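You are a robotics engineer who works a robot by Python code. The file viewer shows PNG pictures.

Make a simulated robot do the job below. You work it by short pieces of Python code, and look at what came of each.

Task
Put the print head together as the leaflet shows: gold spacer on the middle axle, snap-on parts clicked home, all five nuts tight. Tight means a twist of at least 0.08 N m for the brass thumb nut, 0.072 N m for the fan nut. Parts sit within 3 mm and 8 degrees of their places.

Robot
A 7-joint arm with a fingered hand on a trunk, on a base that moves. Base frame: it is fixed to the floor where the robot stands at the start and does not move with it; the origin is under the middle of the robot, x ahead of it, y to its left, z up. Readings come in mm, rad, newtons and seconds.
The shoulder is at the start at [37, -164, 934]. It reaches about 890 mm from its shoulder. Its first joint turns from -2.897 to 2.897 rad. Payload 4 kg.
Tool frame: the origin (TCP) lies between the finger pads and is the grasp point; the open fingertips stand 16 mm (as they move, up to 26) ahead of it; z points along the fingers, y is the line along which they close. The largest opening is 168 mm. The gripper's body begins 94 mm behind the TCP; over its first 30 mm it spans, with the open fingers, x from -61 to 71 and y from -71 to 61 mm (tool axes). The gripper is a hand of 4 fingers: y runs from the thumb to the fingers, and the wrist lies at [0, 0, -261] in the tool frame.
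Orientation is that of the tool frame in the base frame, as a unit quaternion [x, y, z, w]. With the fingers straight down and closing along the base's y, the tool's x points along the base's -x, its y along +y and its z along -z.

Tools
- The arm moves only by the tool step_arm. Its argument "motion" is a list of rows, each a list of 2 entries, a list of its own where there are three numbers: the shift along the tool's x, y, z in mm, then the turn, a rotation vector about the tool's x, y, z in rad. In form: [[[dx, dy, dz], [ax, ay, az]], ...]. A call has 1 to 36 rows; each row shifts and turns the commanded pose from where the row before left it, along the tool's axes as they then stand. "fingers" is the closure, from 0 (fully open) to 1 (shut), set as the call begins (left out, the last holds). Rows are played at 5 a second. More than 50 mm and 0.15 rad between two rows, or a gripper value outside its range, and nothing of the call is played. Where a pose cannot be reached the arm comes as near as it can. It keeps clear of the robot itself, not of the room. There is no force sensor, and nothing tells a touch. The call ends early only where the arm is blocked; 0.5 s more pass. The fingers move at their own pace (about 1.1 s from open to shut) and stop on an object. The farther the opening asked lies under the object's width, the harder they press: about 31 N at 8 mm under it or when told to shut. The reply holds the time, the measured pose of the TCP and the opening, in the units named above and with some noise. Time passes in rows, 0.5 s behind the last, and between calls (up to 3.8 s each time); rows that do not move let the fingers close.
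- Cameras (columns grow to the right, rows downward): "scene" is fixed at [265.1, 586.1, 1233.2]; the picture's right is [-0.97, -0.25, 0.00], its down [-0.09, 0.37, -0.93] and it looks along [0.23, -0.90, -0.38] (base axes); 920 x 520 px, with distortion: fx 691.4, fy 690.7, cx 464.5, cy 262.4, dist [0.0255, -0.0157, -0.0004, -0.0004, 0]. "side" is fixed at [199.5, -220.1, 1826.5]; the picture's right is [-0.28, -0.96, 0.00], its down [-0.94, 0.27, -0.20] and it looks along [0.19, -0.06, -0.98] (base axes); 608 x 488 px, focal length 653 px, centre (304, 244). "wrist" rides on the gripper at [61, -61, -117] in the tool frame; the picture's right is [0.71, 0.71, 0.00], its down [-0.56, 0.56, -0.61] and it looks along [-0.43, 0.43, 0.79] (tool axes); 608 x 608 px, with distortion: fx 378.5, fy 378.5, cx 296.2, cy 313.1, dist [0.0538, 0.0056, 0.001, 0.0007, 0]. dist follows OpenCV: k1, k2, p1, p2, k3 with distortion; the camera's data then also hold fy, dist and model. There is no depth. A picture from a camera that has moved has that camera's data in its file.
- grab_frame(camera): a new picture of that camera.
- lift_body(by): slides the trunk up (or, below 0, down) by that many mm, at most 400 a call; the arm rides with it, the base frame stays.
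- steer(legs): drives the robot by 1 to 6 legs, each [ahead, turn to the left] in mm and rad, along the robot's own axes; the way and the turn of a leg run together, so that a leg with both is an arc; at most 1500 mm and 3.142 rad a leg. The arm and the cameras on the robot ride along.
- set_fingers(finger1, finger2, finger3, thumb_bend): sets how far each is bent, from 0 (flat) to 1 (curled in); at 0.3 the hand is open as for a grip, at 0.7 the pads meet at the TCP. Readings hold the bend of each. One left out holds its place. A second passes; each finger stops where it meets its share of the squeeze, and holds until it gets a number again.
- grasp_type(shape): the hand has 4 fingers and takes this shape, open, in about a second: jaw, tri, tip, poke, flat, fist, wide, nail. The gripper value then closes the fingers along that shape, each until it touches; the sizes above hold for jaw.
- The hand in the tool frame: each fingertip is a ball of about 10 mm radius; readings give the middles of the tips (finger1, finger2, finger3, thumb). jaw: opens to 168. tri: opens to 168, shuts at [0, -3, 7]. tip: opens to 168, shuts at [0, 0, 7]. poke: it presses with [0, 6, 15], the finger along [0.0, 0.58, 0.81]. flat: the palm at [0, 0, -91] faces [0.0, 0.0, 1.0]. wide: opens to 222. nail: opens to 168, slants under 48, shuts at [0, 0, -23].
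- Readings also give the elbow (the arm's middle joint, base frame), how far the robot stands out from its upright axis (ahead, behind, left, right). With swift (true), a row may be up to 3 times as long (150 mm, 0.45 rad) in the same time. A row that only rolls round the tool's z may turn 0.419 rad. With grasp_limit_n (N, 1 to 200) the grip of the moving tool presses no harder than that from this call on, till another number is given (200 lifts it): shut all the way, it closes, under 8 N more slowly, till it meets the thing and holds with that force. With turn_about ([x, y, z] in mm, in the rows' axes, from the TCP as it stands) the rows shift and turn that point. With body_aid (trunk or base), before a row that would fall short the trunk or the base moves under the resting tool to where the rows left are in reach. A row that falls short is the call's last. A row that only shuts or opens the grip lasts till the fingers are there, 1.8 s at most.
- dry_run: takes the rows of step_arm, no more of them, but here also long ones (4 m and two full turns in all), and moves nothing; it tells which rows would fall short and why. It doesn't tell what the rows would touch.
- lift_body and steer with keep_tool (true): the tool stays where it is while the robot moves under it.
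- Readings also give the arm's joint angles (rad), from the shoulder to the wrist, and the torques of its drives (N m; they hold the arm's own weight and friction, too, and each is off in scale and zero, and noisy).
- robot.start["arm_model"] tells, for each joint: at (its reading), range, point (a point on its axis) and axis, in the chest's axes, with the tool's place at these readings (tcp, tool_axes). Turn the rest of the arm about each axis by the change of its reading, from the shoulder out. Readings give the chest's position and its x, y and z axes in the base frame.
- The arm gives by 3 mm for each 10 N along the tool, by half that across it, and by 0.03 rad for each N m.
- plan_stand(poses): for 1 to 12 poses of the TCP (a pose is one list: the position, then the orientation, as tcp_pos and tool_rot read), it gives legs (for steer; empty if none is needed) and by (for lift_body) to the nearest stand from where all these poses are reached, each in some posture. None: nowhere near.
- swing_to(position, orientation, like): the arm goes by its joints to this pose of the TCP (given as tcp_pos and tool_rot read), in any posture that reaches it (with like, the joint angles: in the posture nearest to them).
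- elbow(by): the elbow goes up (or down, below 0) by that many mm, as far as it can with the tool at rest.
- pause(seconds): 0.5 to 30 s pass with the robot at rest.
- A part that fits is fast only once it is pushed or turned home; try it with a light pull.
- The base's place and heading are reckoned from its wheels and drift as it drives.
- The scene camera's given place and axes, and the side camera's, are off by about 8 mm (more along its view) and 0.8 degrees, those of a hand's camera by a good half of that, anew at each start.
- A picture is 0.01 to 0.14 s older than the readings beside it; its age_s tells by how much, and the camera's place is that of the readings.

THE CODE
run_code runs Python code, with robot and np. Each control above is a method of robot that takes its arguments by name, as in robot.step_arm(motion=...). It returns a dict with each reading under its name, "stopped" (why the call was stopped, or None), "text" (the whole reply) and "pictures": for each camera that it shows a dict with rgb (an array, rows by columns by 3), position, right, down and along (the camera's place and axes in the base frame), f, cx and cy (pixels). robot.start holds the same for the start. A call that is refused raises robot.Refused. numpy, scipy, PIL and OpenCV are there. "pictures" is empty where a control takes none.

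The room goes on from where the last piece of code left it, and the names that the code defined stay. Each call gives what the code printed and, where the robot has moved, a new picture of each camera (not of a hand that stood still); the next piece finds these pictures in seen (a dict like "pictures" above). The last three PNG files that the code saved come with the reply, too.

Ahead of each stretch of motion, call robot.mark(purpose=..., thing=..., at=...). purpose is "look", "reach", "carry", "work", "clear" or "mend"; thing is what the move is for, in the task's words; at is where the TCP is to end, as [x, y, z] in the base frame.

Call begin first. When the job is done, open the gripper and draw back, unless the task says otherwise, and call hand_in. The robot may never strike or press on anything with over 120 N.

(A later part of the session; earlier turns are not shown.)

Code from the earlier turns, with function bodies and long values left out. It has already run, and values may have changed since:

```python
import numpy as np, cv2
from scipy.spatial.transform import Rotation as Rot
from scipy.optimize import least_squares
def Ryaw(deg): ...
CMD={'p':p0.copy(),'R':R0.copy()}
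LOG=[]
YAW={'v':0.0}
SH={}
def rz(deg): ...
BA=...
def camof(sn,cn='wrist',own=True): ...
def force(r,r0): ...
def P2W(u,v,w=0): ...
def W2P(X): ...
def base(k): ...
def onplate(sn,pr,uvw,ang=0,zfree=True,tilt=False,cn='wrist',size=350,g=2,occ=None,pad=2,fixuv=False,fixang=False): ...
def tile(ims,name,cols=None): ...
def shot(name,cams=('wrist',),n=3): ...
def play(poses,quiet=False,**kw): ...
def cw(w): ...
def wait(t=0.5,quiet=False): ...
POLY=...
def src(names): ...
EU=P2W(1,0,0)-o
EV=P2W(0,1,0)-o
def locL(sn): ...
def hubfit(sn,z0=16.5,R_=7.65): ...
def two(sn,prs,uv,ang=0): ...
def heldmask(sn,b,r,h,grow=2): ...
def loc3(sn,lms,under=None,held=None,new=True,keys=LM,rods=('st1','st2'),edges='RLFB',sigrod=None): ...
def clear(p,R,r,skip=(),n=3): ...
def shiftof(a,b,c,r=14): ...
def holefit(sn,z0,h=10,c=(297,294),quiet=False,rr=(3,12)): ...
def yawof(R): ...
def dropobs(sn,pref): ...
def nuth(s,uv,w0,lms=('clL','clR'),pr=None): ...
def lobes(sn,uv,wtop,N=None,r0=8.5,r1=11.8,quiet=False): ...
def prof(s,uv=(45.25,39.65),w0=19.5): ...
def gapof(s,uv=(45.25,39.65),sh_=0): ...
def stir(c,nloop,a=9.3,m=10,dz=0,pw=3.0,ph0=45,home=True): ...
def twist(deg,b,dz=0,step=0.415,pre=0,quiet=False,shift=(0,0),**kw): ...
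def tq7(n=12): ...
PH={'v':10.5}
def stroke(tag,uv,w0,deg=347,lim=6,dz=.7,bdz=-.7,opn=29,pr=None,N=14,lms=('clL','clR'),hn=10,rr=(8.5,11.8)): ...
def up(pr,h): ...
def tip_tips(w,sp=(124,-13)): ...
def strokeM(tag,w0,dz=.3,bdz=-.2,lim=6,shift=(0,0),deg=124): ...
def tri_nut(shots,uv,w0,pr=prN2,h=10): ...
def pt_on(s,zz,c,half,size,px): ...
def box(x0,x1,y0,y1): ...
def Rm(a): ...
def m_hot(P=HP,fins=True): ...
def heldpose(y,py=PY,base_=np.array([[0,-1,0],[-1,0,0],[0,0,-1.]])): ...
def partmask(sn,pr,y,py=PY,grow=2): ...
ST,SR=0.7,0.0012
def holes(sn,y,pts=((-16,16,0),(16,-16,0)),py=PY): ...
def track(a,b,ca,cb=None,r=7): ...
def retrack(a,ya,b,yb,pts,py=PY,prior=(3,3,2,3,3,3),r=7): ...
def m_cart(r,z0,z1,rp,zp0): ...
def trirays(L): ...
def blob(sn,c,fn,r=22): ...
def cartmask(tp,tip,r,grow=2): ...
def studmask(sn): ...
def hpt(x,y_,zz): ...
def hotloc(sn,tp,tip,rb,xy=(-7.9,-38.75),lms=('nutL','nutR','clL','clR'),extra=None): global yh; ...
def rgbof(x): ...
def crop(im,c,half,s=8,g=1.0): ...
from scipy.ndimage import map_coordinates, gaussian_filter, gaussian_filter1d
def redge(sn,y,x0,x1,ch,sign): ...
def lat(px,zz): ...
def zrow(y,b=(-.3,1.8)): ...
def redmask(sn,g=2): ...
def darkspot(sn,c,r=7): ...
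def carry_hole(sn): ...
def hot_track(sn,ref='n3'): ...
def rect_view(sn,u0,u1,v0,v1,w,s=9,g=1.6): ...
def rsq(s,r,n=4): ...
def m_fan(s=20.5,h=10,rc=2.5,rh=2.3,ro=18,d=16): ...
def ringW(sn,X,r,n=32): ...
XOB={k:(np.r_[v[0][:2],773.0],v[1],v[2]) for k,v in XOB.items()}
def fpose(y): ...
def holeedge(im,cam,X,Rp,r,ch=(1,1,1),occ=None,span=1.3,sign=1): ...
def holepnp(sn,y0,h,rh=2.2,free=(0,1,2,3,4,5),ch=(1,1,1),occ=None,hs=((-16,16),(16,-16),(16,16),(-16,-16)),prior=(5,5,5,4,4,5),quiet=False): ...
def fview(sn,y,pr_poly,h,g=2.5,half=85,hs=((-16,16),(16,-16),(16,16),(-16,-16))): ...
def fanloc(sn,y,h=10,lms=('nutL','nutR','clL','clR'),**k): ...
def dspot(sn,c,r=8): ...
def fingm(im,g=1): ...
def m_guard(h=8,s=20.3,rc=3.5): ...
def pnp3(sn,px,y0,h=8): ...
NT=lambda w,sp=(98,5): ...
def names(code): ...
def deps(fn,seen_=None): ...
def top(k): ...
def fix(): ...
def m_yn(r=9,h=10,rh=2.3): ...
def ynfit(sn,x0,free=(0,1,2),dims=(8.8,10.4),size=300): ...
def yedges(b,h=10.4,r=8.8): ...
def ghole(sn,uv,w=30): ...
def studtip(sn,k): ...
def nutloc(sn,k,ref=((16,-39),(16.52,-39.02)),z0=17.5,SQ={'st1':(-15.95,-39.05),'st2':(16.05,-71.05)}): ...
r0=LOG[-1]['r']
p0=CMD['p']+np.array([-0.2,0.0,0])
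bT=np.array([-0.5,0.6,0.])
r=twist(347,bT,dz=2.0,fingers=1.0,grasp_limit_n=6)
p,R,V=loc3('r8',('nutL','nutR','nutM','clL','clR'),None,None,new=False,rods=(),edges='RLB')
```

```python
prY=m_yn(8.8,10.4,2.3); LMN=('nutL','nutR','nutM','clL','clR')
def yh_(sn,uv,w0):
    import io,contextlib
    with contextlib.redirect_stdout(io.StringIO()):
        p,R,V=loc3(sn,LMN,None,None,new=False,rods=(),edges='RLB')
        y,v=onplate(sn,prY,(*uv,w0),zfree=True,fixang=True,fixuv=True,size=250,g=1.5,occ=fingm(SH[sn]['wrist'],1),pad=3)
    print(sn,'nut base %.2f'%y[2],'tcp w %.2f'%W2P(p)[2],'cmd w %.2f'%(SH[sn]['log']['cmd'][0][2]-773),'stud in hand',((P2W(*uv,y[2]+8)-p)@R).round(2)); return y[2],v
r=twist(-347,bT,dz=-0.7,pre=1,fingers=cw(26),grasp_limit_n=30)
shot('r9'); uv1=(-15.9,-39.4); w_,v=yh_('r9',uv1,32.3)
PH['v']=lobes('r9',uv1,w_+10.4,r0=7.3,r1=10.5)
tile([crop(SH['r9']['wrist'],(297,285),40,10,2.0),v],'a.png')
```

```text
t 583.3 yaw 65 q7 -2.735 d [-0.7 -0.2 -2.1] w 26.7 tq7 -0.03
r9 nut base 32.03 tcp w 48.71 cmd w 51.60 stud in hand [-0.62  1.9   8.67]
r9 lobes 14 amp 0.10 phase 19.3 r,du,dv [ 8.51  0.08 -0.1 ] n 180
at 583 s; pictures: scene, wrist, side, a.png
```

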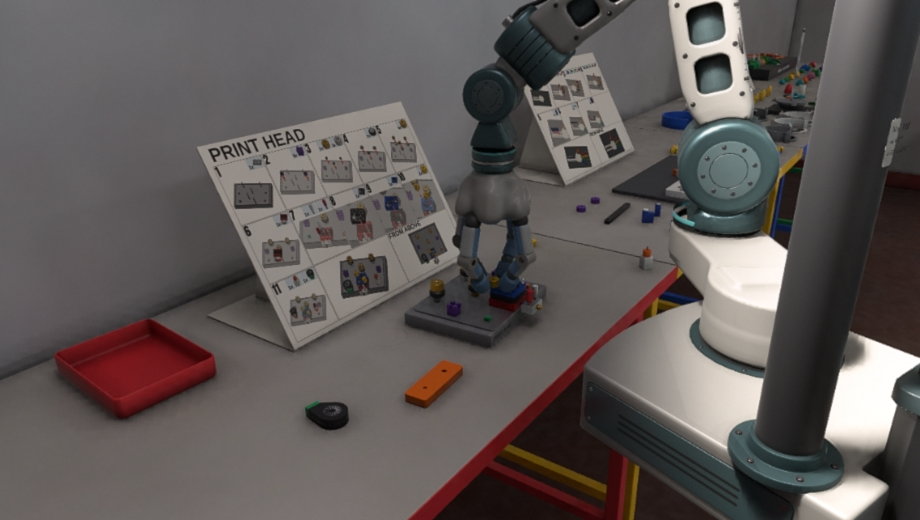

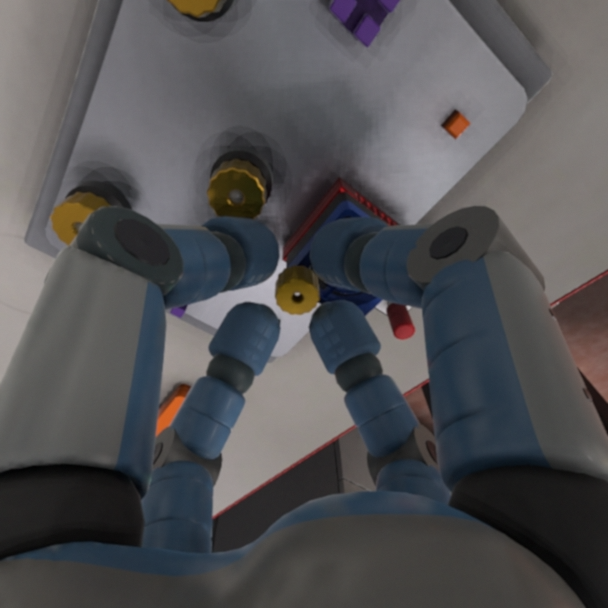

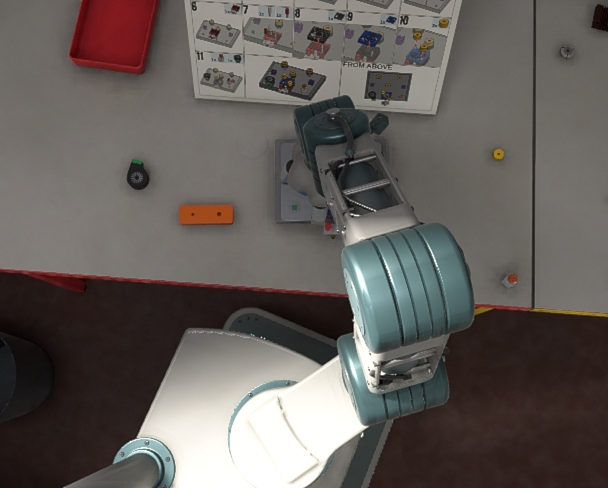

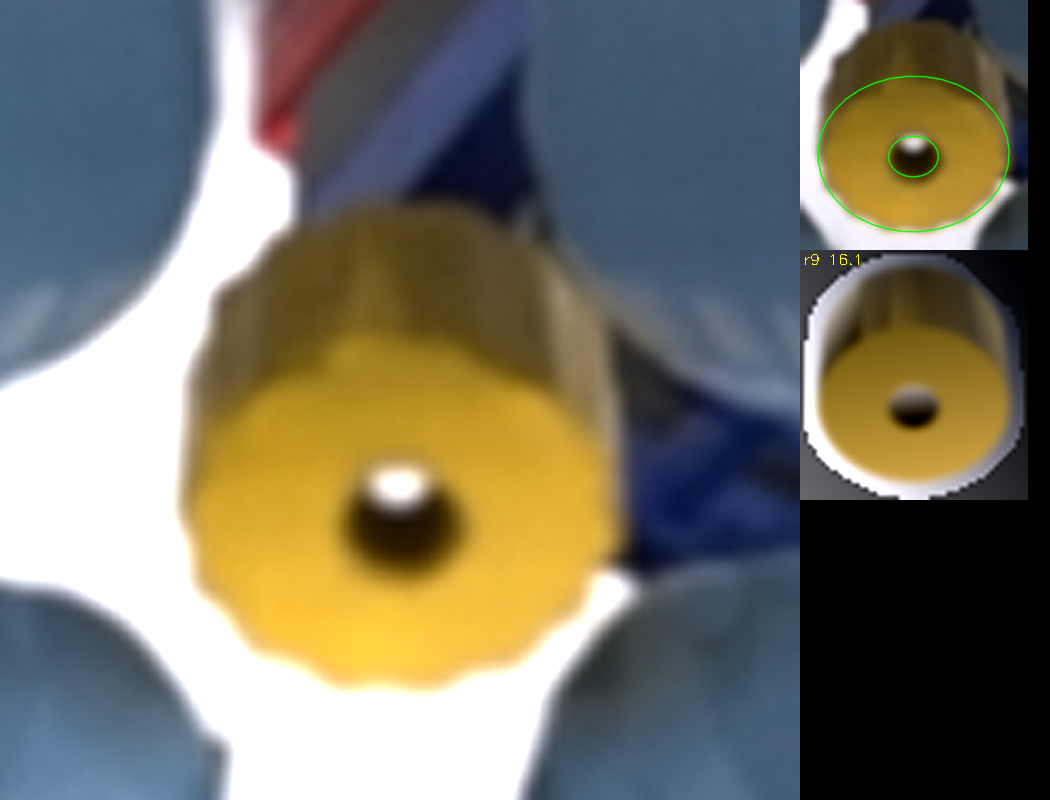

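```python
def ystroke(tag,uv,w0,deg=347,lim=6,dz=.7,bdz=-.6,opn=26):
    r=twist(deg,bT,dz=dz,pre=1,fingers=1.0,grasp_limit_n=lim); T=r['joint torques'][6]
    if abs(T)>0.07: shot(tag+'g'); return None,T
    r=twist(-deg,bT,dz=bdz,pre=1,fingers=cw(opn),grasp_limit_n=30); shot(tag)
    w_,v=yh_(tag,uv,w0); ph=lobes(tag,uv,w_+10.4,N=14,quiet=True,r0=7.3,r1=10.5); per=360/14; print('   lobe lag %.1f'%((ph-(PH['v']-deg)+per/2)%per-per/2)); PH['v']=ph
    return w_,T
for tag in ('r10','r11'):
    w2,T=ystroke(tag,uv1,w_-.6)
    if w2 is None: break
    w_=w2
tile([crop(SH[k]['wrist'],(297,285),40,7,2.0) for k in list(SH)[-3:]],'a.png')
```

```text
t 587.7 yaw -282 q7 3.023 d [-1.  -0.2 -1.7] w 12.9 tq7 0.02
t 592.2 yaw 65 q7 -2.733 d [-2.2 -1.2 -0.6] w 25.8 tq7 0.03
r10 nut base 31.19 tcp w 48.19 cmd w 51.50 stud in hand [-1.61  1.26  8.99]
   lobe lag -5.3
t 597.0 yaw -282 q7 3.005 d [-1.9 -1.  -0. ] w 12.9 tq7 -0.01
t 601.4 yaw 65 q7 -2.73 d [-1.5 -0.5 -0.5] w 26.8 tq7 0.04
r11 nut base 30.99 tcp w 48.90 cmd w 51.40 stud in hand [-0.39  1.23  9.91]
   lobe lag -12.7
at 601 s; pictures: scene, wrist, side, a.png
```

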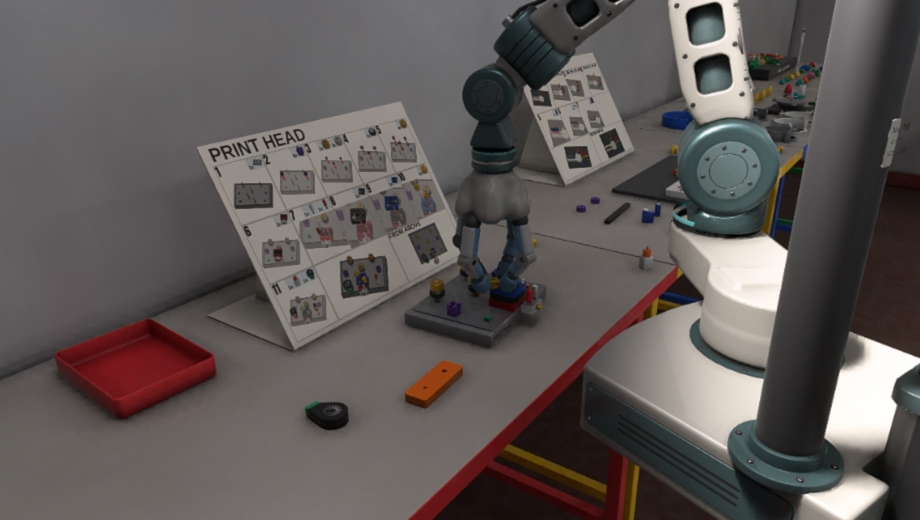

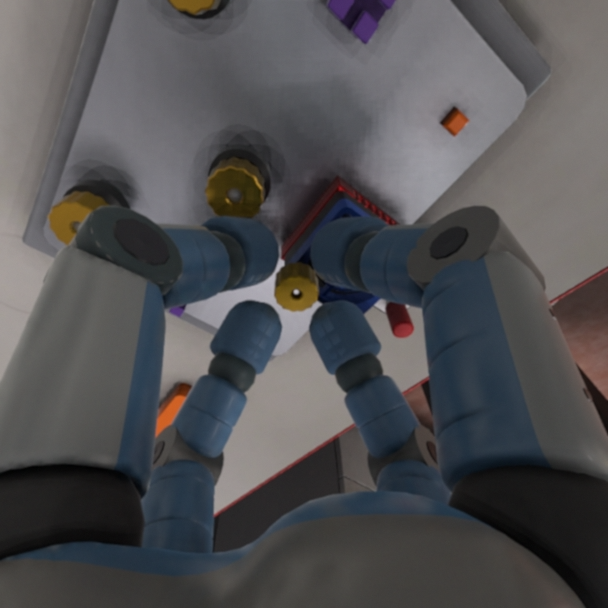

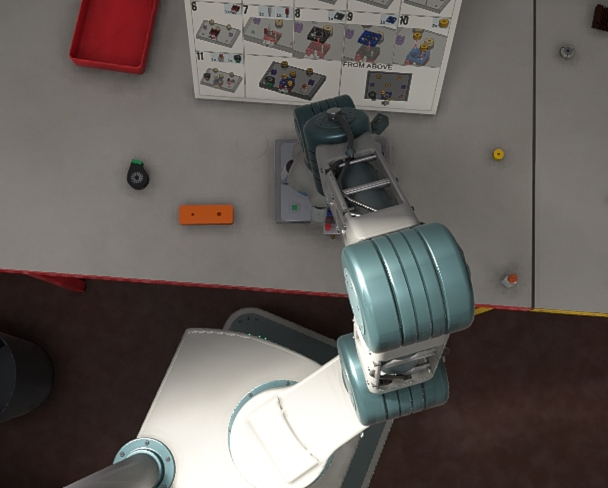

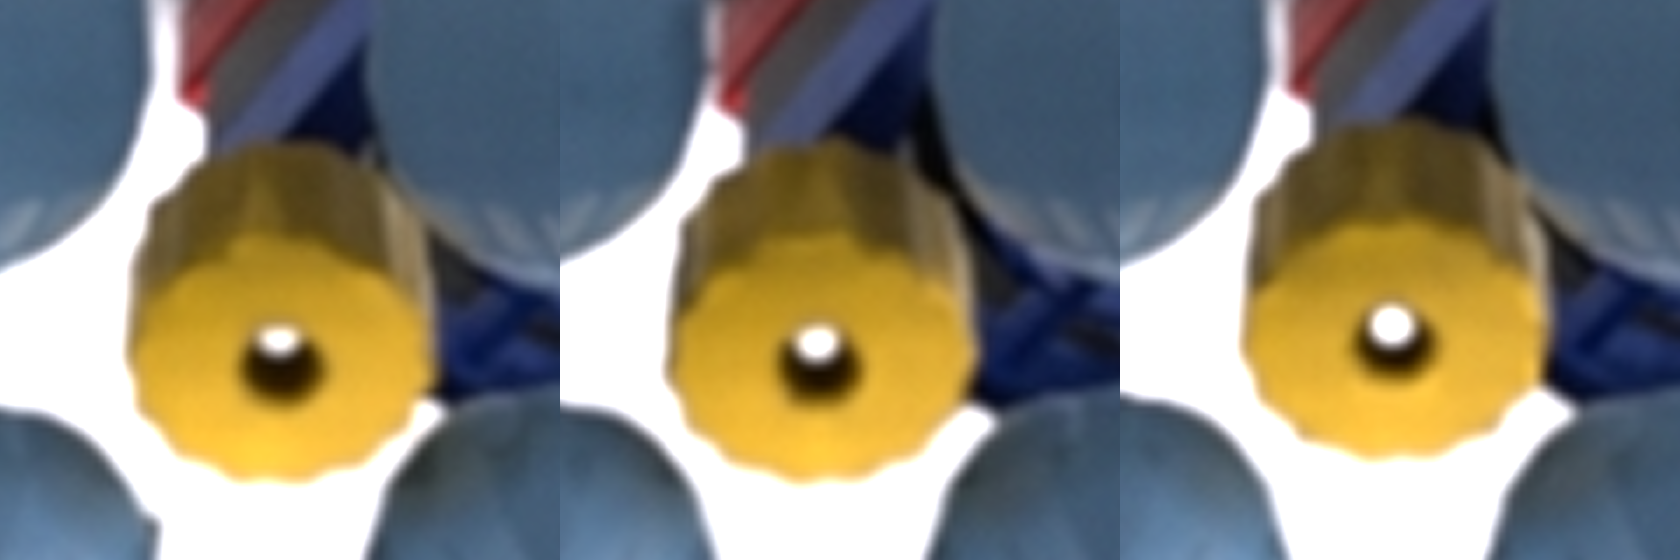

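```python
for tag in ('r12','r13'):
    w2,T=ystroke(tag,uv1,w_-.6,dz=.9,bdz=-.6)
    if w2 is None: break
    w_=w2
tile([crop(SH[k]['wrist'],(297,285),40,7,2.0) for k in list(SH)[-3:]],'a.png')
```

```text
t 605.9 yaw -282 q7 3.012 d [-2.1  0.3 -0.9] w 13.6 tq7 0.03
t 610.4 yaw 65 q7 -2.73 d [ 1.6  1.6 -1.6] w 25.0 tq7 -0.15
r12 nut base 29.64 tcp w 49.27 cmd w 51.10 stud in hand [ 4.44  2.12 11.68]
   lobe lag 3.1
t 614.0 stopped stopped in row 14: the arm was blocked; the commanded pose is now the measured one tcp [ 458.3 -329.   824.3] d [-3.9 -1.8  1.1] w 9.4 bend [0.68, 0.68, 0.69, 0.68] 
   tips [[14.5, -0.5, 4.7], [-0.1, 12.7, 6.7], [-12.0, 0.0, 7.3], [0.4, -10.5, 5.7]] tq [-0.34, -0.36, -5.83, -5.21, -0.5, -0.86, 0.01]
time_s: 614.0
tcp_pos: [458.3, -329.0, 824.3]
tool_rot: [1.0, -0.023, -0.005, 0.005]
grip_width: 9.4
shape: jaw
bend: [0.68, 0.68, 0.69, 0.68]
fingertips: [[14.5, -0.5, 4.7], [-0.1, 12.7, 6.7], [-12.0, 0.0, 7.3], [0.4, -10.5, 5.7]]
joint angles: [0.298, -0.887, -0.005, 2.421, 0.014, 0.733, 1.508]
joint torques: [-0.34, -0.36, -5.83, -5.21, -0.5, -0.86, 0.01]
elbow: [246.8, -303.0, 1273.6]
joints a
Traceback (most recent call last):
  File "code347", line 2, in <module>
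    w2,T=ystroke(tag,uv1,w_-.6,dz=.9,bdz=-.6)
         ~~~~~~~^^^^^^^^^^^^^^^^^^^^^^^^^^^^^
  File "code346", line 2, in ystroke
    r=twist(deg,bT,dz=dz,pre=1,fingers=1.0,grasp_limit_n=lim); T=r['joint torques'][6]
  File "code210", line 14, in twist
    if short(r): show(r); raise RuntimeError('fell short')
                          ^^^^^^^^^^^^^^^^^^^^^^^^^^^^^^^^
RuntimeError: fell short
at 614 s; pictures: scene, wrist, side
```

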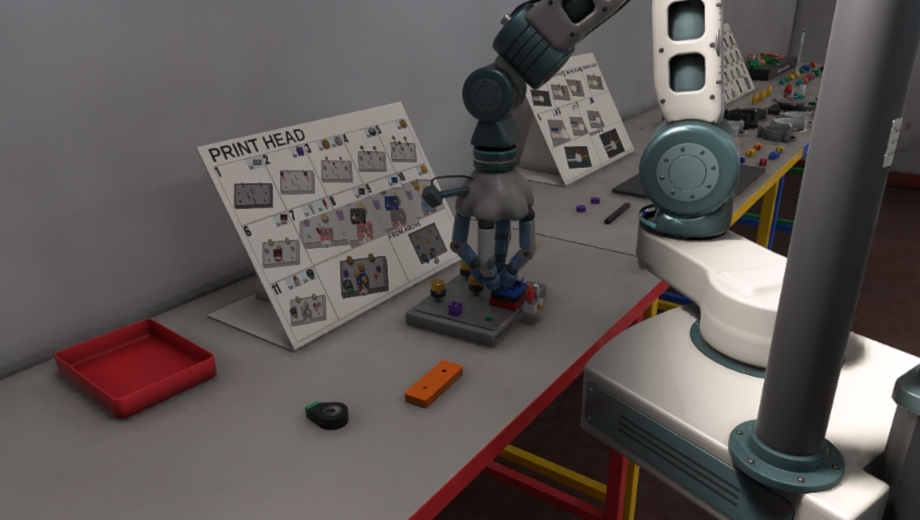

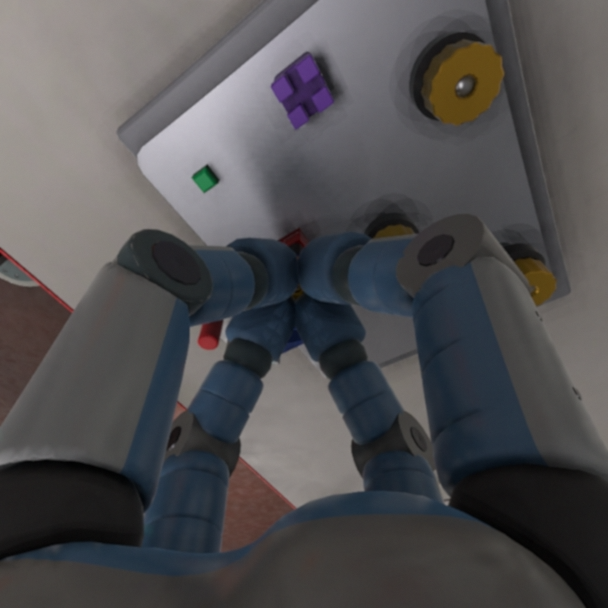

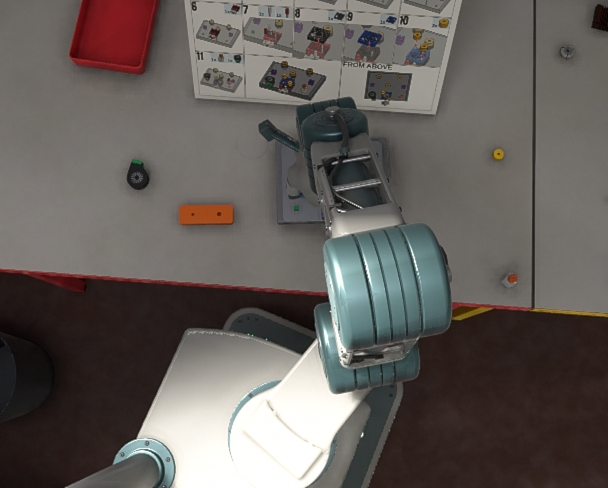

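```python
print(LOG[-1]['r']['text'])
for l in LOG[-6:]: r=l['r']; print(r['time_s'],np.round(l['cmd'][0],1),r['tcp_pos'],r['fingertips'],r['joint torques'])
shot('r13',('wrist','side','scene'))
def flick(a,b,cn,c,half,s): 
    A=crop(SH[a][cn],c,half,s,1.4); B=crop(SH[b][cn],c,half,s,1.4); return [A,B]
tile([crop(SH[k]['wrist'],(304,250),200,2,1.4) for k in ('r11','r12')],'a.png')
tile(flick('p7','r13','scene',(478,300),80,5)+flick('p7','r13','side',(332,185),80,5),'b.png',2)
```

```text
time_s: 614.0
tcp_pos: [458.3, -329.0, 824.3]
tool_rot: [1.0, -0.023, -0.005, 0.005]
grip_width: 9.4
shape: jaw
bend: [0.68, 0.68, 0.69, 0.68]
fingertips: [[14.5, -0.5, 4.7], [-0.1, 12.7, 6.7], [-12.0, 0.0, 7.3], [0.4, -10.5, 5.7]]
joint angles: [0.298, -0.887, -0.005, 2.421, 0.014, 0.733, 1.508]
joint torques: [-0.34, -0.36, -5.83, -5.21, -0.5, -0.86, 0.01]
elbow: [246.8, -303.0, 1273.6]
joints allow a turn about the tool's z of: [1.745, -4.538]
trunk travel left (down, up): [-497.0, 93.0]
robot x, y, heading: [74.2, -128.3, -0.684]
stands out: [490.0, 259.0, 267.0, 267.0]
chest position: [73.0, -123.9, 1013.9]
chest axes: [[0.7737, -0.6335, 0.0004], [0.6335, 0.7737, 0.0003], [-0.0005, 0.0, 1.0]]
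stopped in row 14: the arm was blocked; the commanded pose is now the measured one
592.2 [ 462.  -327.3  824.5] [459.8, -328.5, 823.9] [[22.3, -0.7, 7.2], [0.0, 21.4, 7.1], [-23.2, 0.4, 7.2], [0.1, -22.5, 6.7]] [0.7, -0.26, -8.5, -4.65, -0.02, -0.18, 0.03]
597.0 [ 462.2 -327.2  823.8] [460.3, -328.2, 823.8] [[13.2, -0.1, 4.8], [0.1, 14.2, 6.6], [-14.1, -0.2, 5.2], [0.0, -11.8, 5.4]] [0.54, -0.28, -5.63, -5.48, -0.12, -0.33, -0.01]
601.4 [ 462.  -327.3  824.4] [460.5, -327.8, 823.9] [[22.2, 0.1, 5.8], [-0.7, 21.5, 5.8], [-22.6, 0.0, 5.5], [-0.1, -22.1, 4.9]] [0.4, -0.12, -8.47, -4.94, 0.04, -0.14, 0.04]
605.9 [ 462.2 -327.2  823.5] [460.1, -326.9, 822.6] [[14.1, 0.0, 4.8], [0.5, 14.6, 6.4], [-15.5, 0.3, 6.0], [0.2, -13.4, 6.2]] [1.46, 0.54, -5.15, -5.47, 0.49, -0.42, 0.03]
610.4 [ 462.  -327.3  824.1] [463.6, -325.7, 822.5] [[23.1, -0.1, 7.0], [-0.4, 22.8, 6.4], [-21.7, 0.0, 6.6], [0.2, -23.0, 6.8]] [2.75, 1.26, -8.0, -3.71, 1.35, 0.28, -0.15]
614.0 [ 462.2 -327.2  823.2] [458.3, -329.0, 824.3] [[14.5, -0.5, 4.7], [-0.1, 12.7, 6.7], [-12.0, 0.0, 7.3], [0.4, -10.5, 5.7]] [-0.34, -0.36, -5.83, -5.21, -0.5, -0.86, 0.01]
at 614 s; pictures: a.png, b.png
```

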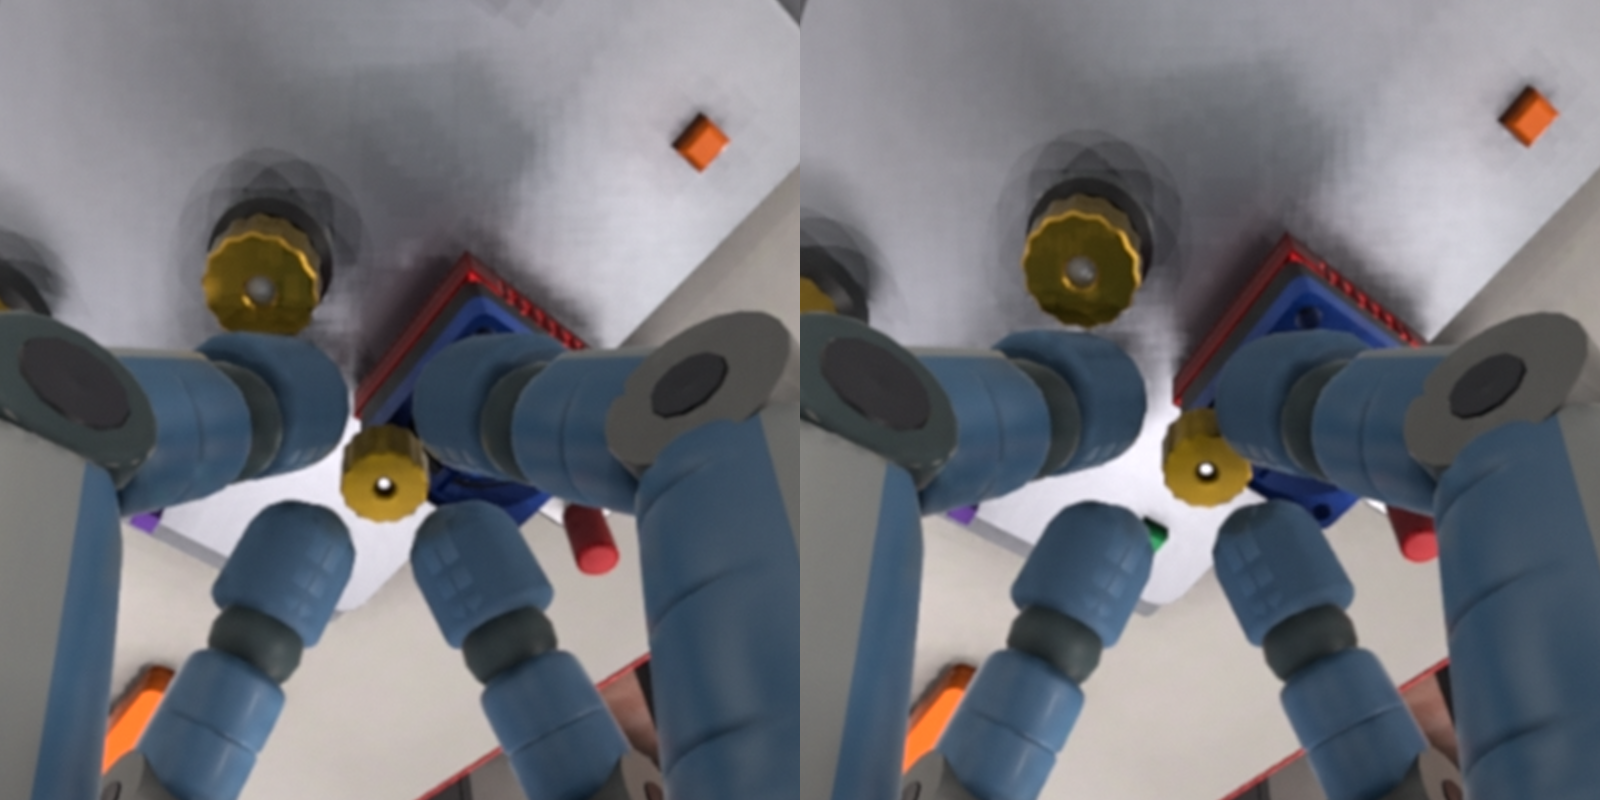

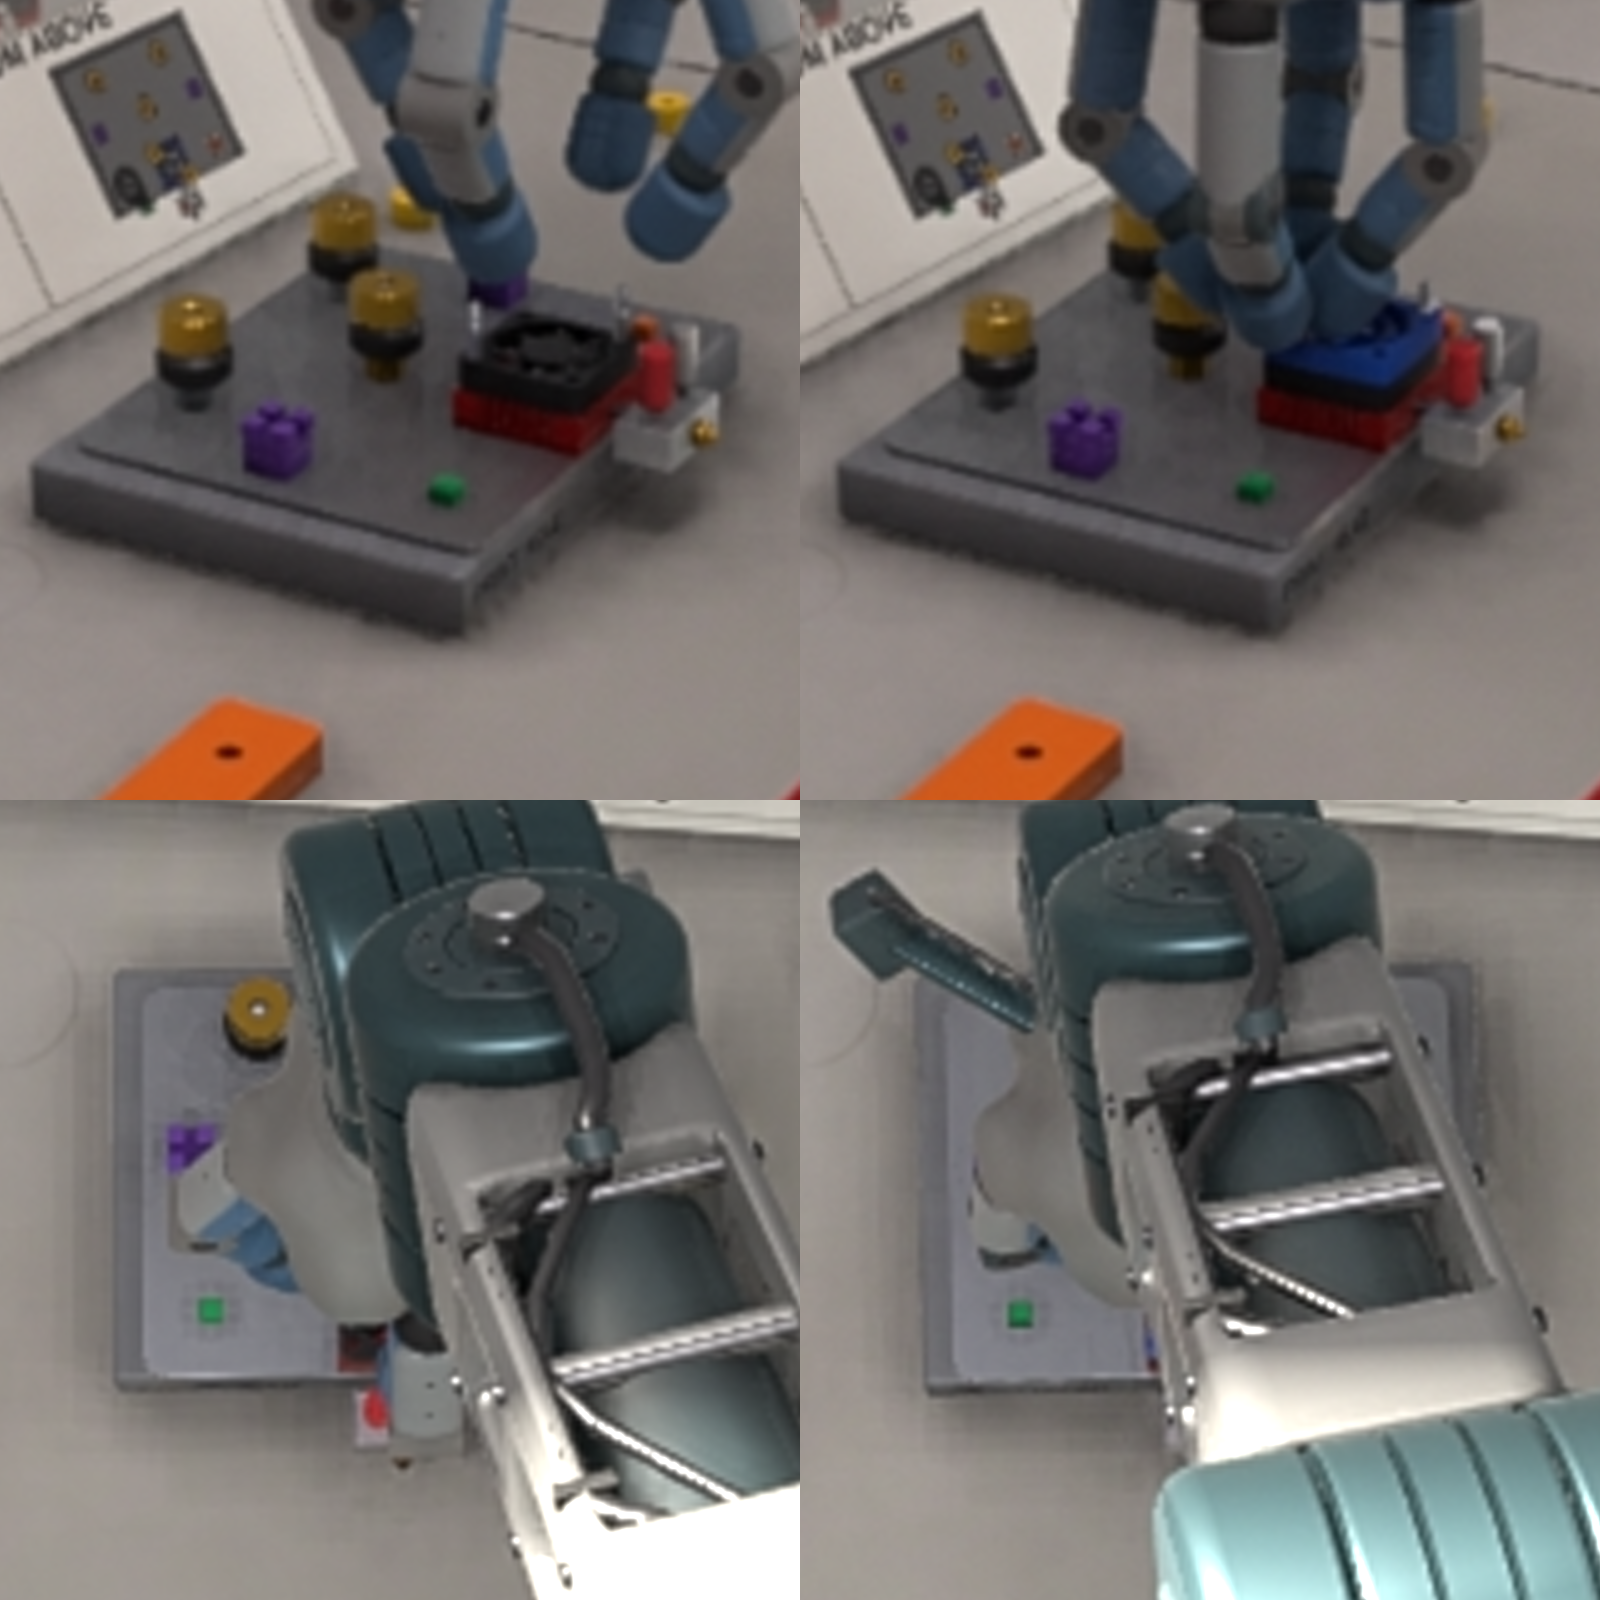

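```python
r=LOG[-1]['r']; CMD['p']=np.array(r['tcp_pos'],float); CMD['R']=Rot.from_quat(r['tool_rot']).as_matrix(); YAW['v']=-182.6
print(yawof(CMD['R']))
tgt=CMD['p']+[1.5,0.5,9]
robot.mark(purpose='mend',thing='fan nut',at=[float(v) for v in tgt])
r=play([(CMD['p']+(tgt-CMD['p'])*a,Ryaw(YAW['v'])) for a in (.3,.75,1)],fingers=cw(30),grasp_limit_n=30)
r=twist(-247.6,bT)
shot('r14',('wrist','side','scene'))
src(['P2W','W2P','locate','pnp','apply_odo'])
print(BA['pl'],ST,SR,EU,EV)
```

```text
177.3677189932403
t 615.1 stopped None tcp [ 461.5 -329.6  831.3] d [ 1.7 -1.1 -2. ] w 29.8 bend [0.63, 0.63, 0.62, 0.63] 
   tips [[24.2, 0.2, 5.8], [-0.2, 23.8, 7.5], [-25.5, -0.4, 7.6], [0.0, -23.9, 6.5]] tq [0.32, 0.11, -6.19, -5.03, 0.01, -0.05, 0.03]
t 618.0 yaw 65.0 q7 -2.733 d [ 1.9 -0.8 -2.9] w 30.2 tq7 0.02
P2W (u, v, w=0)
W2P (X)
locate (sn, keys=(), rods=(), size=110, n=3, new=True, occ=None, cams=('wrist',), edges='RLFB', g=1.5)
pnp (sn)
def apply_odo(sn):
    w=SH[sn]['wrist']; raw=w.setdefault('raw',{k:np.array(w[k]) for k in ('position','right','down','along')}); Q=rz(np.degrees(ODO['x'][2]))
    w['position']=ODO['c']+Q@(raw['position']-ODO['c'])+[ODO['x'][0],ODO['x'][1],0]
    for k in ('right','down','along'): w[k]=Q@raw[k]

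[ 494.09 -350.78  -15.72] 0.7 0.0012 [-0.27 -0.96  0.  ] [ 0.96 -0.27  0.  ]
at 618 s; pictures: scene, wrist, side
```

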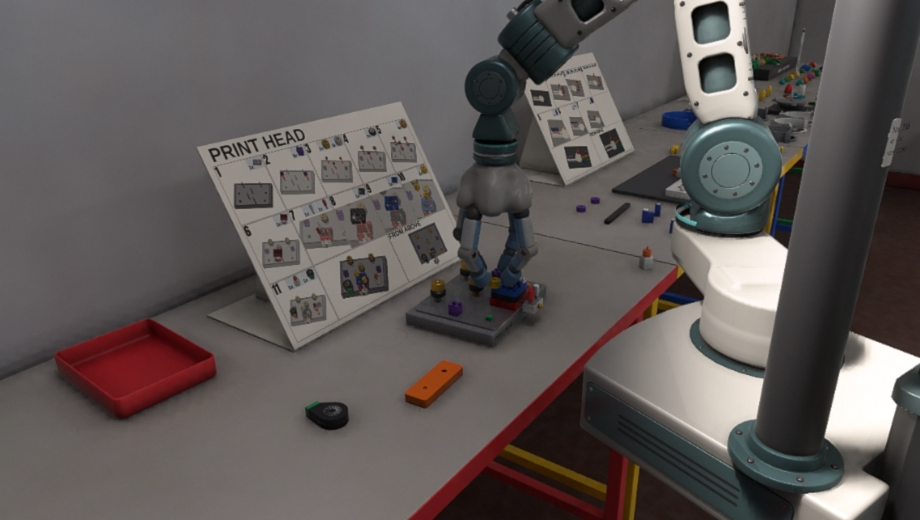

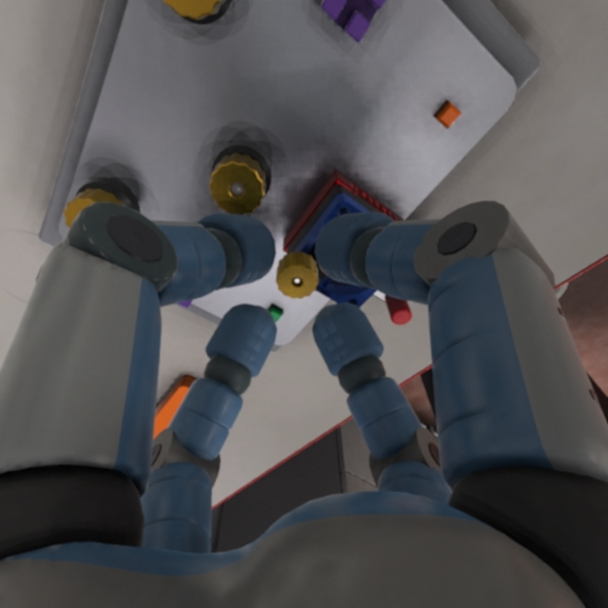

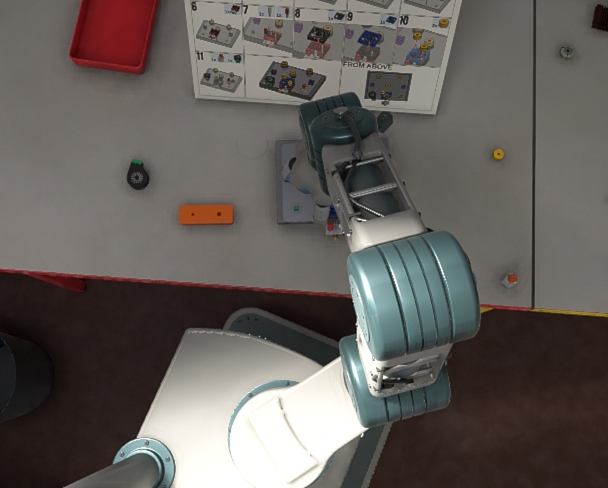

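```python
def trk(A,B,ca,cb,r=6):
    yy,xx=np.mgrid[-r:r+1,-r:r+1]; wt=np.exp(-(xx**2+yy**2)/(2*(r*.7)**2)).ravel()
    Ta=np.stack([map_coordinates(A[...,k],[yy+ca[1],xx+ca[0]],order=3).ravel() for k in range(3)],1)
    def f(x):
        Tb=np.stack([map_coordinates(B[...,k],[yy+cb[1]+x[1],xx+cb[0]+x[0]],order=3).ravel() for k in range(3)],1); o=[]
        for k in range(3):
            M=np.c_[Ta[:,k],np.ones(len(wt))]; co=np.linalg.lstsq(M*wt[:,None],Tb[:,k]*wt,rcond=None)[0]; o.append((M@co-Tb[:,k])*wt)
        return np.concatenate(o)
    best=min(((dx,dy) for dx in range(-4,5,1) for dy in range(-3,4,1)),key=lambda d:(f(d)**2).sum())
    so=least_squares(f,np.array(best,float),jac=lambda x:np.stack([(f(x+e)-f(x-e))/.4 for e in np.eye(2)*.2],1)); return np.array(cb)+so.x
def sub(im,c,h=24): x,y=int(c[0])-h,int(c[1])-h; return im['f32'][y:y+2*h,x:x+2*h],np.array([x,y])
def plate_shift(pre,post,feats):
    rows=[]
    for cn,uvw in feats:
        cam=camof('p7',cn); X=P2W(*uvw); q=cam.proj(X); A,o=sub(SH[pre][cn],q); B,_=sub(SH[post][cn],q); d=trk(A,B,q-o,q-o)+o-q; rows.append((cam,X,d)); print(cn,uvw,d.round(2))
    c0=P2W(0,0,0)
    def f(x): return np.concatenate([cam.proj(c0+rz(x[2])@(X-c0)+[x[0],x[1],0])-cam.proj(X)-d for cam,X,d in rows])
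    so=least_squares(f,[0,0,0],loss='soft_l1',f_scale=.15); print('shift',so.x,'res',so.fun.round(2)); return so.x
FE=[('scene',(-62,-54.7,5)),('scene',(-68,-3,12)),('scene',(-45,39.7,24)),('scene',(0,-106,6)),('scene',(-95,-78,-5)),('scene',(-95,62,-5)),('scene',(-7.5,-93.5,26)),('side',(-62,-54.7,5)),('side',(-95,-78,-3)),('side',(-95,62,-3))]
dP=plate_shift('p7','r14',FE)
```

```text
scene (-62, -54.7, 5) [ 1.73 -0.61]
scene (-68, -3, 12) [ 1.43 -0.19]
scene (-45, 39.7, 24) [ 0.95 -0.54]
scene (0, -106, 6) [ 1.25 -1.14]
scene (-95, -78, -5) [ 1.82 -0.52]
scene (-95, 62, -5) [ 1.15 -0.08]
scene (-7.5, -93.5, 26) [ 1.19 -0.78]
side (-62, -54.7, 5) [1.9  0.77]
side (-95, -78, -3) [-5.01  0.55]
side (-95, 62, -3) [0.14 0.97]
shift [-0.75 -1.6   0.81] res [-0.16  0.08 -0.04 -0.1   0.    0.38 -0.15  0.31  0.21 -0.08  0.12  0.09 -0.03  0.04 -0.36 -0.1   6.73  0.39  0.39 -0.06]
at 618 s; pictures: none, as the robot has not moved
```

```python
print(names(P2W.__code__),names(W2P.__code__))
def move_plate(d):
    global EU,EV
    c0=P2W(0,0,0); T=lambda X:(c0+rz(d[2])@(np.r_[X[:2],c0[2]]-c0)+[d[0],d[1],0])
    for k,v in list(XOB.items()): XOB[k]=(T(v[0]),v[1],v[2])
    for k in ('sinkM','blockM','fanM'): POLY[k]=([T(np.array(q))[:2] for q in POLY[k][0]],POLY[k][1])
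    PLH.append(np.array(BA['pl']).copy()); BA['pl']=np.array(BA['pl'])+d; EU=rz(d[2])@EU; EV=rz(d[2])@EV
PLH=[]; a=P2W(50,50,0); move_plate(dP); print(a,P2W(50,50,0),W2P(P2W(50,50,0)),BA['pl'],base('green'),base('st1'),W2P(base('purpL')),W2P(base('orange')))
p,R,V=loc3('r14',LMN,None,None,new=False,rods=(),edges='RLB')
print('reading',LOG[-1]['r']['tcp_pos'],'yaw',yawof(R), 'guard hole',ghole('r14',(16,-39)))
w_,v=yh_('r14',uv1,30.3)
tile([crop(SH['r14']['wrist'],(297,275),40,10,2.0),v]+V,'a.png')
```

```text
{'np', 'BA', 'rz'} {'np', 'BA', 'rz'}
[ 528.67 -412.46  773.  ] [ 528.78 -413.57  773.  ] [50. 50.  0.] [ 493.34 -352.38  -14.92] [ 456.42 -278.32  773.  ] [ 459.82 -326.91  773.  ] [-68.    -3.02   0.  ] [ 63.09 -57.01   0.  ]
r14 hand [ 460.92 -328.34  830.91] off [ 1.32  1.44 -2.39] tilt [-0.  3.] {'orange': [0.5, -0.4], 'axM@12': [0.8, -1.9]}
reading [461.5, -330.6, 830.4] yaw 64.99212698513197 guard hole (array([ 16.07, -39.45]), np.float64(1.72), 17)
r14 nut base 30.24 tcp w 57.91 cmd w 60.30 stud in hand [-0.62  2.01 19.67]
at 618 s; pictures: a.png
```

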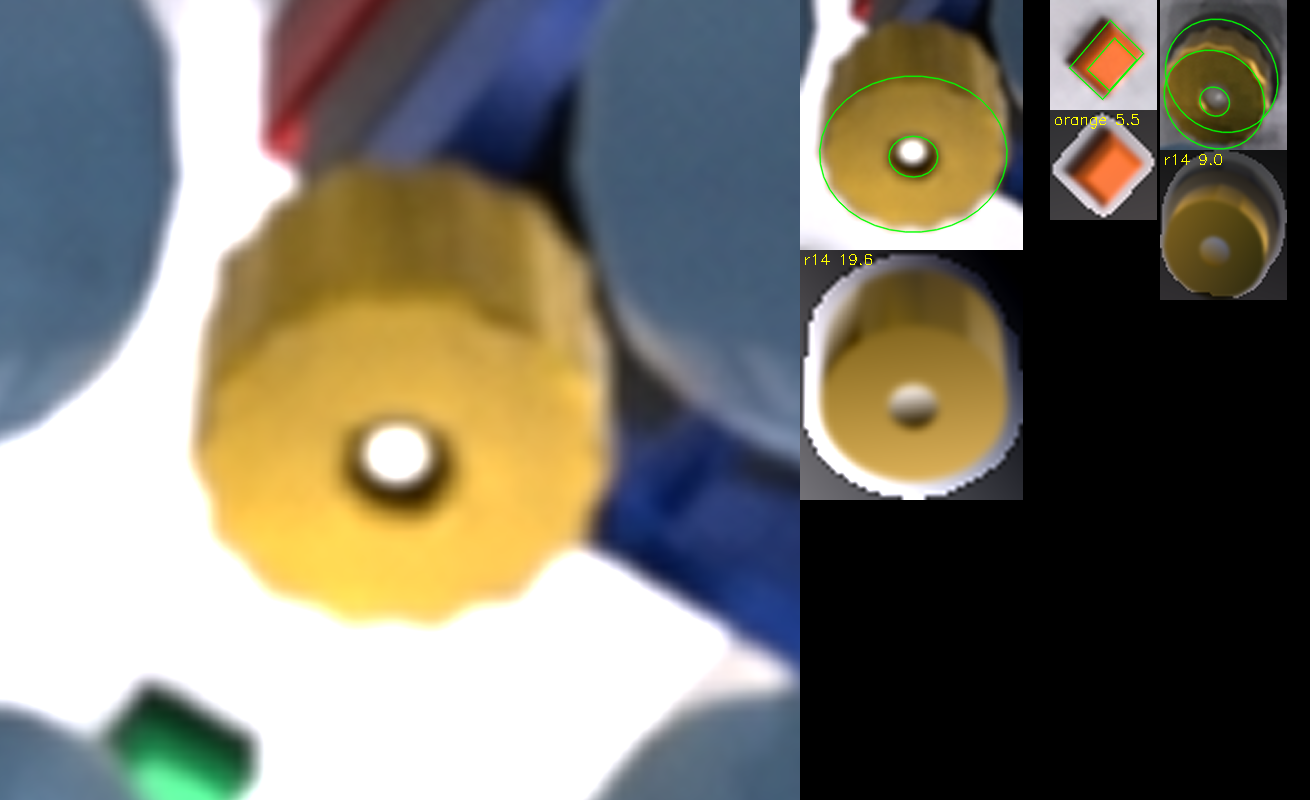

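```python
for l in LOG[-12:]:
    r=l['r']; print(r['time_s'],(1e3*Rot.from_quat(r['tool_rot']).as_matrix()[:2,2]).round(1),round(yawof(Rot.from_quat(r['tool_rot']).as_matrix()),2),round(yawof(l['cmd'][1]),1))
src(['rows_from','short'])
```

```text
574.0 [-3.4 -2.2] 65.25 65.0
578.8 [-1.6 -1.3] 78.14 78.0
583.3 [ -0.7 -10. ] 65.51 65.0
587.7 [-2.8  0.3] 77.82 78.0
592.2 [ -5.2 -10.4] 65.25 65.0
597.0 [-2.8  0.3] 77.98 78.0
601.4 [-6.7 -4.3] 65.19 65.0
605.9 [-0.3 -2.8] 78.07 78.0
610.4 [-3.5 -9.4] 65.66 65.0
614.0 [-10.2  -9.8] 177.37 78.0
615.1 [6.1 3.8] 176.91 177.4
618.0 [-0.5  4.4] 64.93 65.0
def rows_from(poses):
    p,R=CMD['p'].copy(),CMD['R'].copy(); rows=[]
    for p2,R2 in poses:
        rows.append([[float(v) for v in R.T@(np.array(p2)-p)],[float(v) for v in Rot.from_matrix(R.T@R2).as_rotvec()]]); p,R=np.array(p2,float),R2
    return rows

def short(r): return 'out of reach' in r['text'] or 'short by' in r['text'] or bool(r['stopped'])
at 618 s; pictures: none, as the robot has not moved
```

```python
robot.mark(purpose='work',thing='fan nut',at=[float(v) for v in CMD['p']-[0,0,9]])
tgt=CMD['p']+CMD['R']@np.array([0.0,0.6,8.6]); CMD['R']=Rot.from_rotvec([.004,-.0025,0]).as_matrix()@CMD['R']
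r=play([(CMD['p']+(tgt-CMD['p'])*a,Ryaw(65)) for a in (.4,.8,1)],fingers=cw(26),grasp_limit_n=30)
shot('r15'); w_,v=yh_('r15',uv1,30.2)
r=twist(115,bT,dz=.8,pre=1,fingers=1.0,grasp_limit_n=7); print(r['fingertips'],r['joint torques'])
```

```text
t 619.1 stopped None tcp [ 459.9 -330.1  823.4] d [ 0.8 -0.6 -1.3] w 27.3 bend [0.64, 0.64, 0.64, 0.63] 
   tips [[22.1, 0.4, 7.0], [0.2, 21.7, 7.2], [-21.9, -0.7, 6.8], [-0.2, -21.7, 6.3]] tq [0.52, 0.11, -8.21, -4.94, 0.11, -0.19, -0.03]
r15 nut base 30.30 tcp w 49.33 cmd w 51.70 stud in hand [ 0.3   1.4  11.03]
t 621.6 yaw -50.0 q7 -0.738 d [ 2.  -1.3  0.2] w 12.9 tq7 0.11
[[14.6, 0.0, 6.2], [-0.3, 13.8, 5.5], [-13.5, -0.2, 6.2], [-0.7, -14.2, 5.9]] [0.26, -0.11, -5.88, -3.77, -0.35, -0.22, 0.11]
at 622 s; pictures: scene, wrist, side
```

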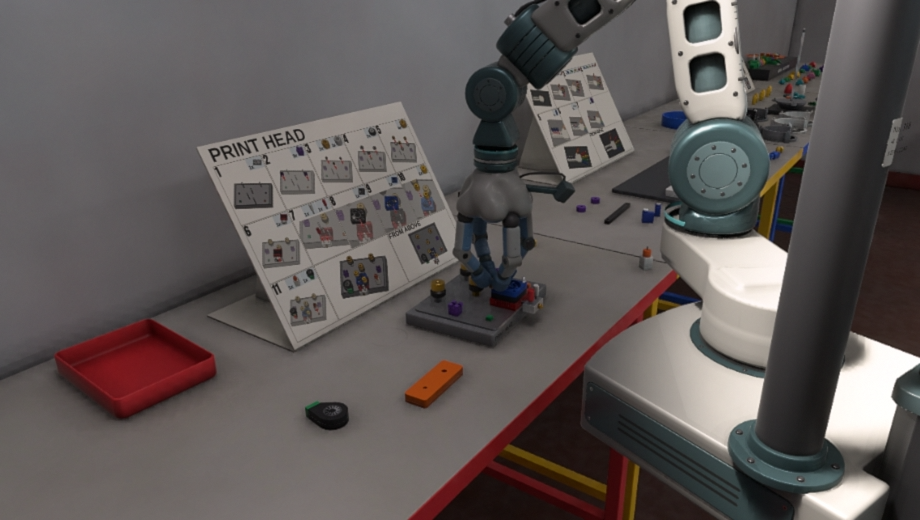

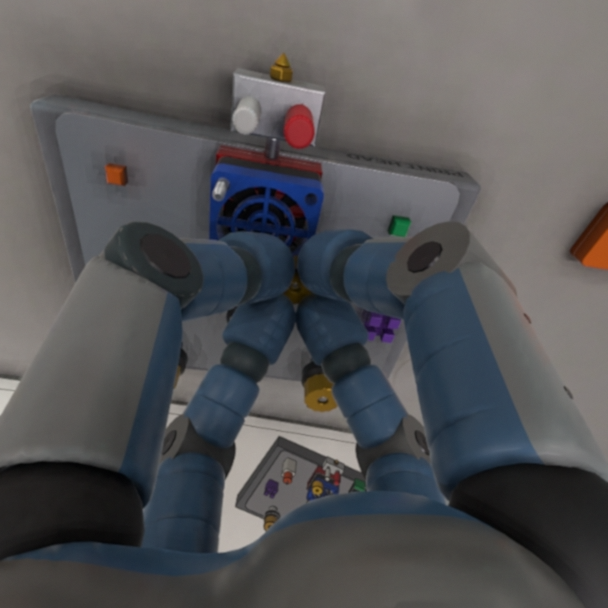

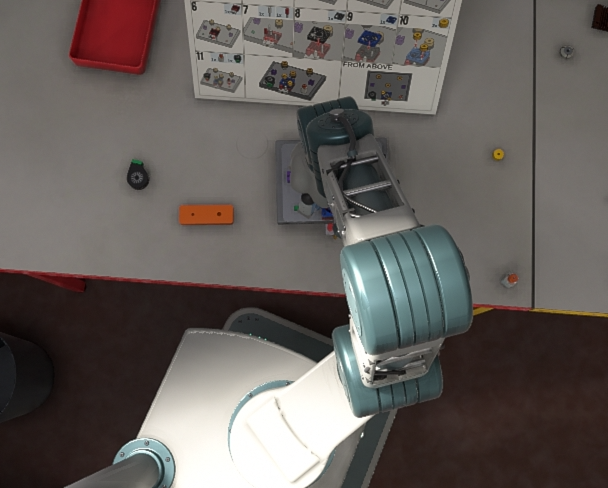

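```python
T=[wait(.5,True)['joint torques'][6] for i in range(2)]; print(T)
shot('r16'); p,R,V=loc3('r16',LMN,None,None,new=False,rods=(),edges='RLB'); print(W2P(p),(P2W(*uv1,40)-p)@R)
tile([crop(SH['r16']['wrist'],(297,285),40,10,2.2)],'a.png')
```

```text
[0.13, 0.14]
r16 hand [ 460.21 -327.44  822.63] off [ 2.26  1.38 -1.27] tilt [ 3. -2.] {'orange': [-0.5, 0.1], 'axL@12': [0.1, 0.5], 'purpL': [1.1, 1.9]}
[-15.57 -38.44  49.63] [ 1.02 -0.29  9.62]
at 623 s; pictures: scene, wrist, side, a.png
```

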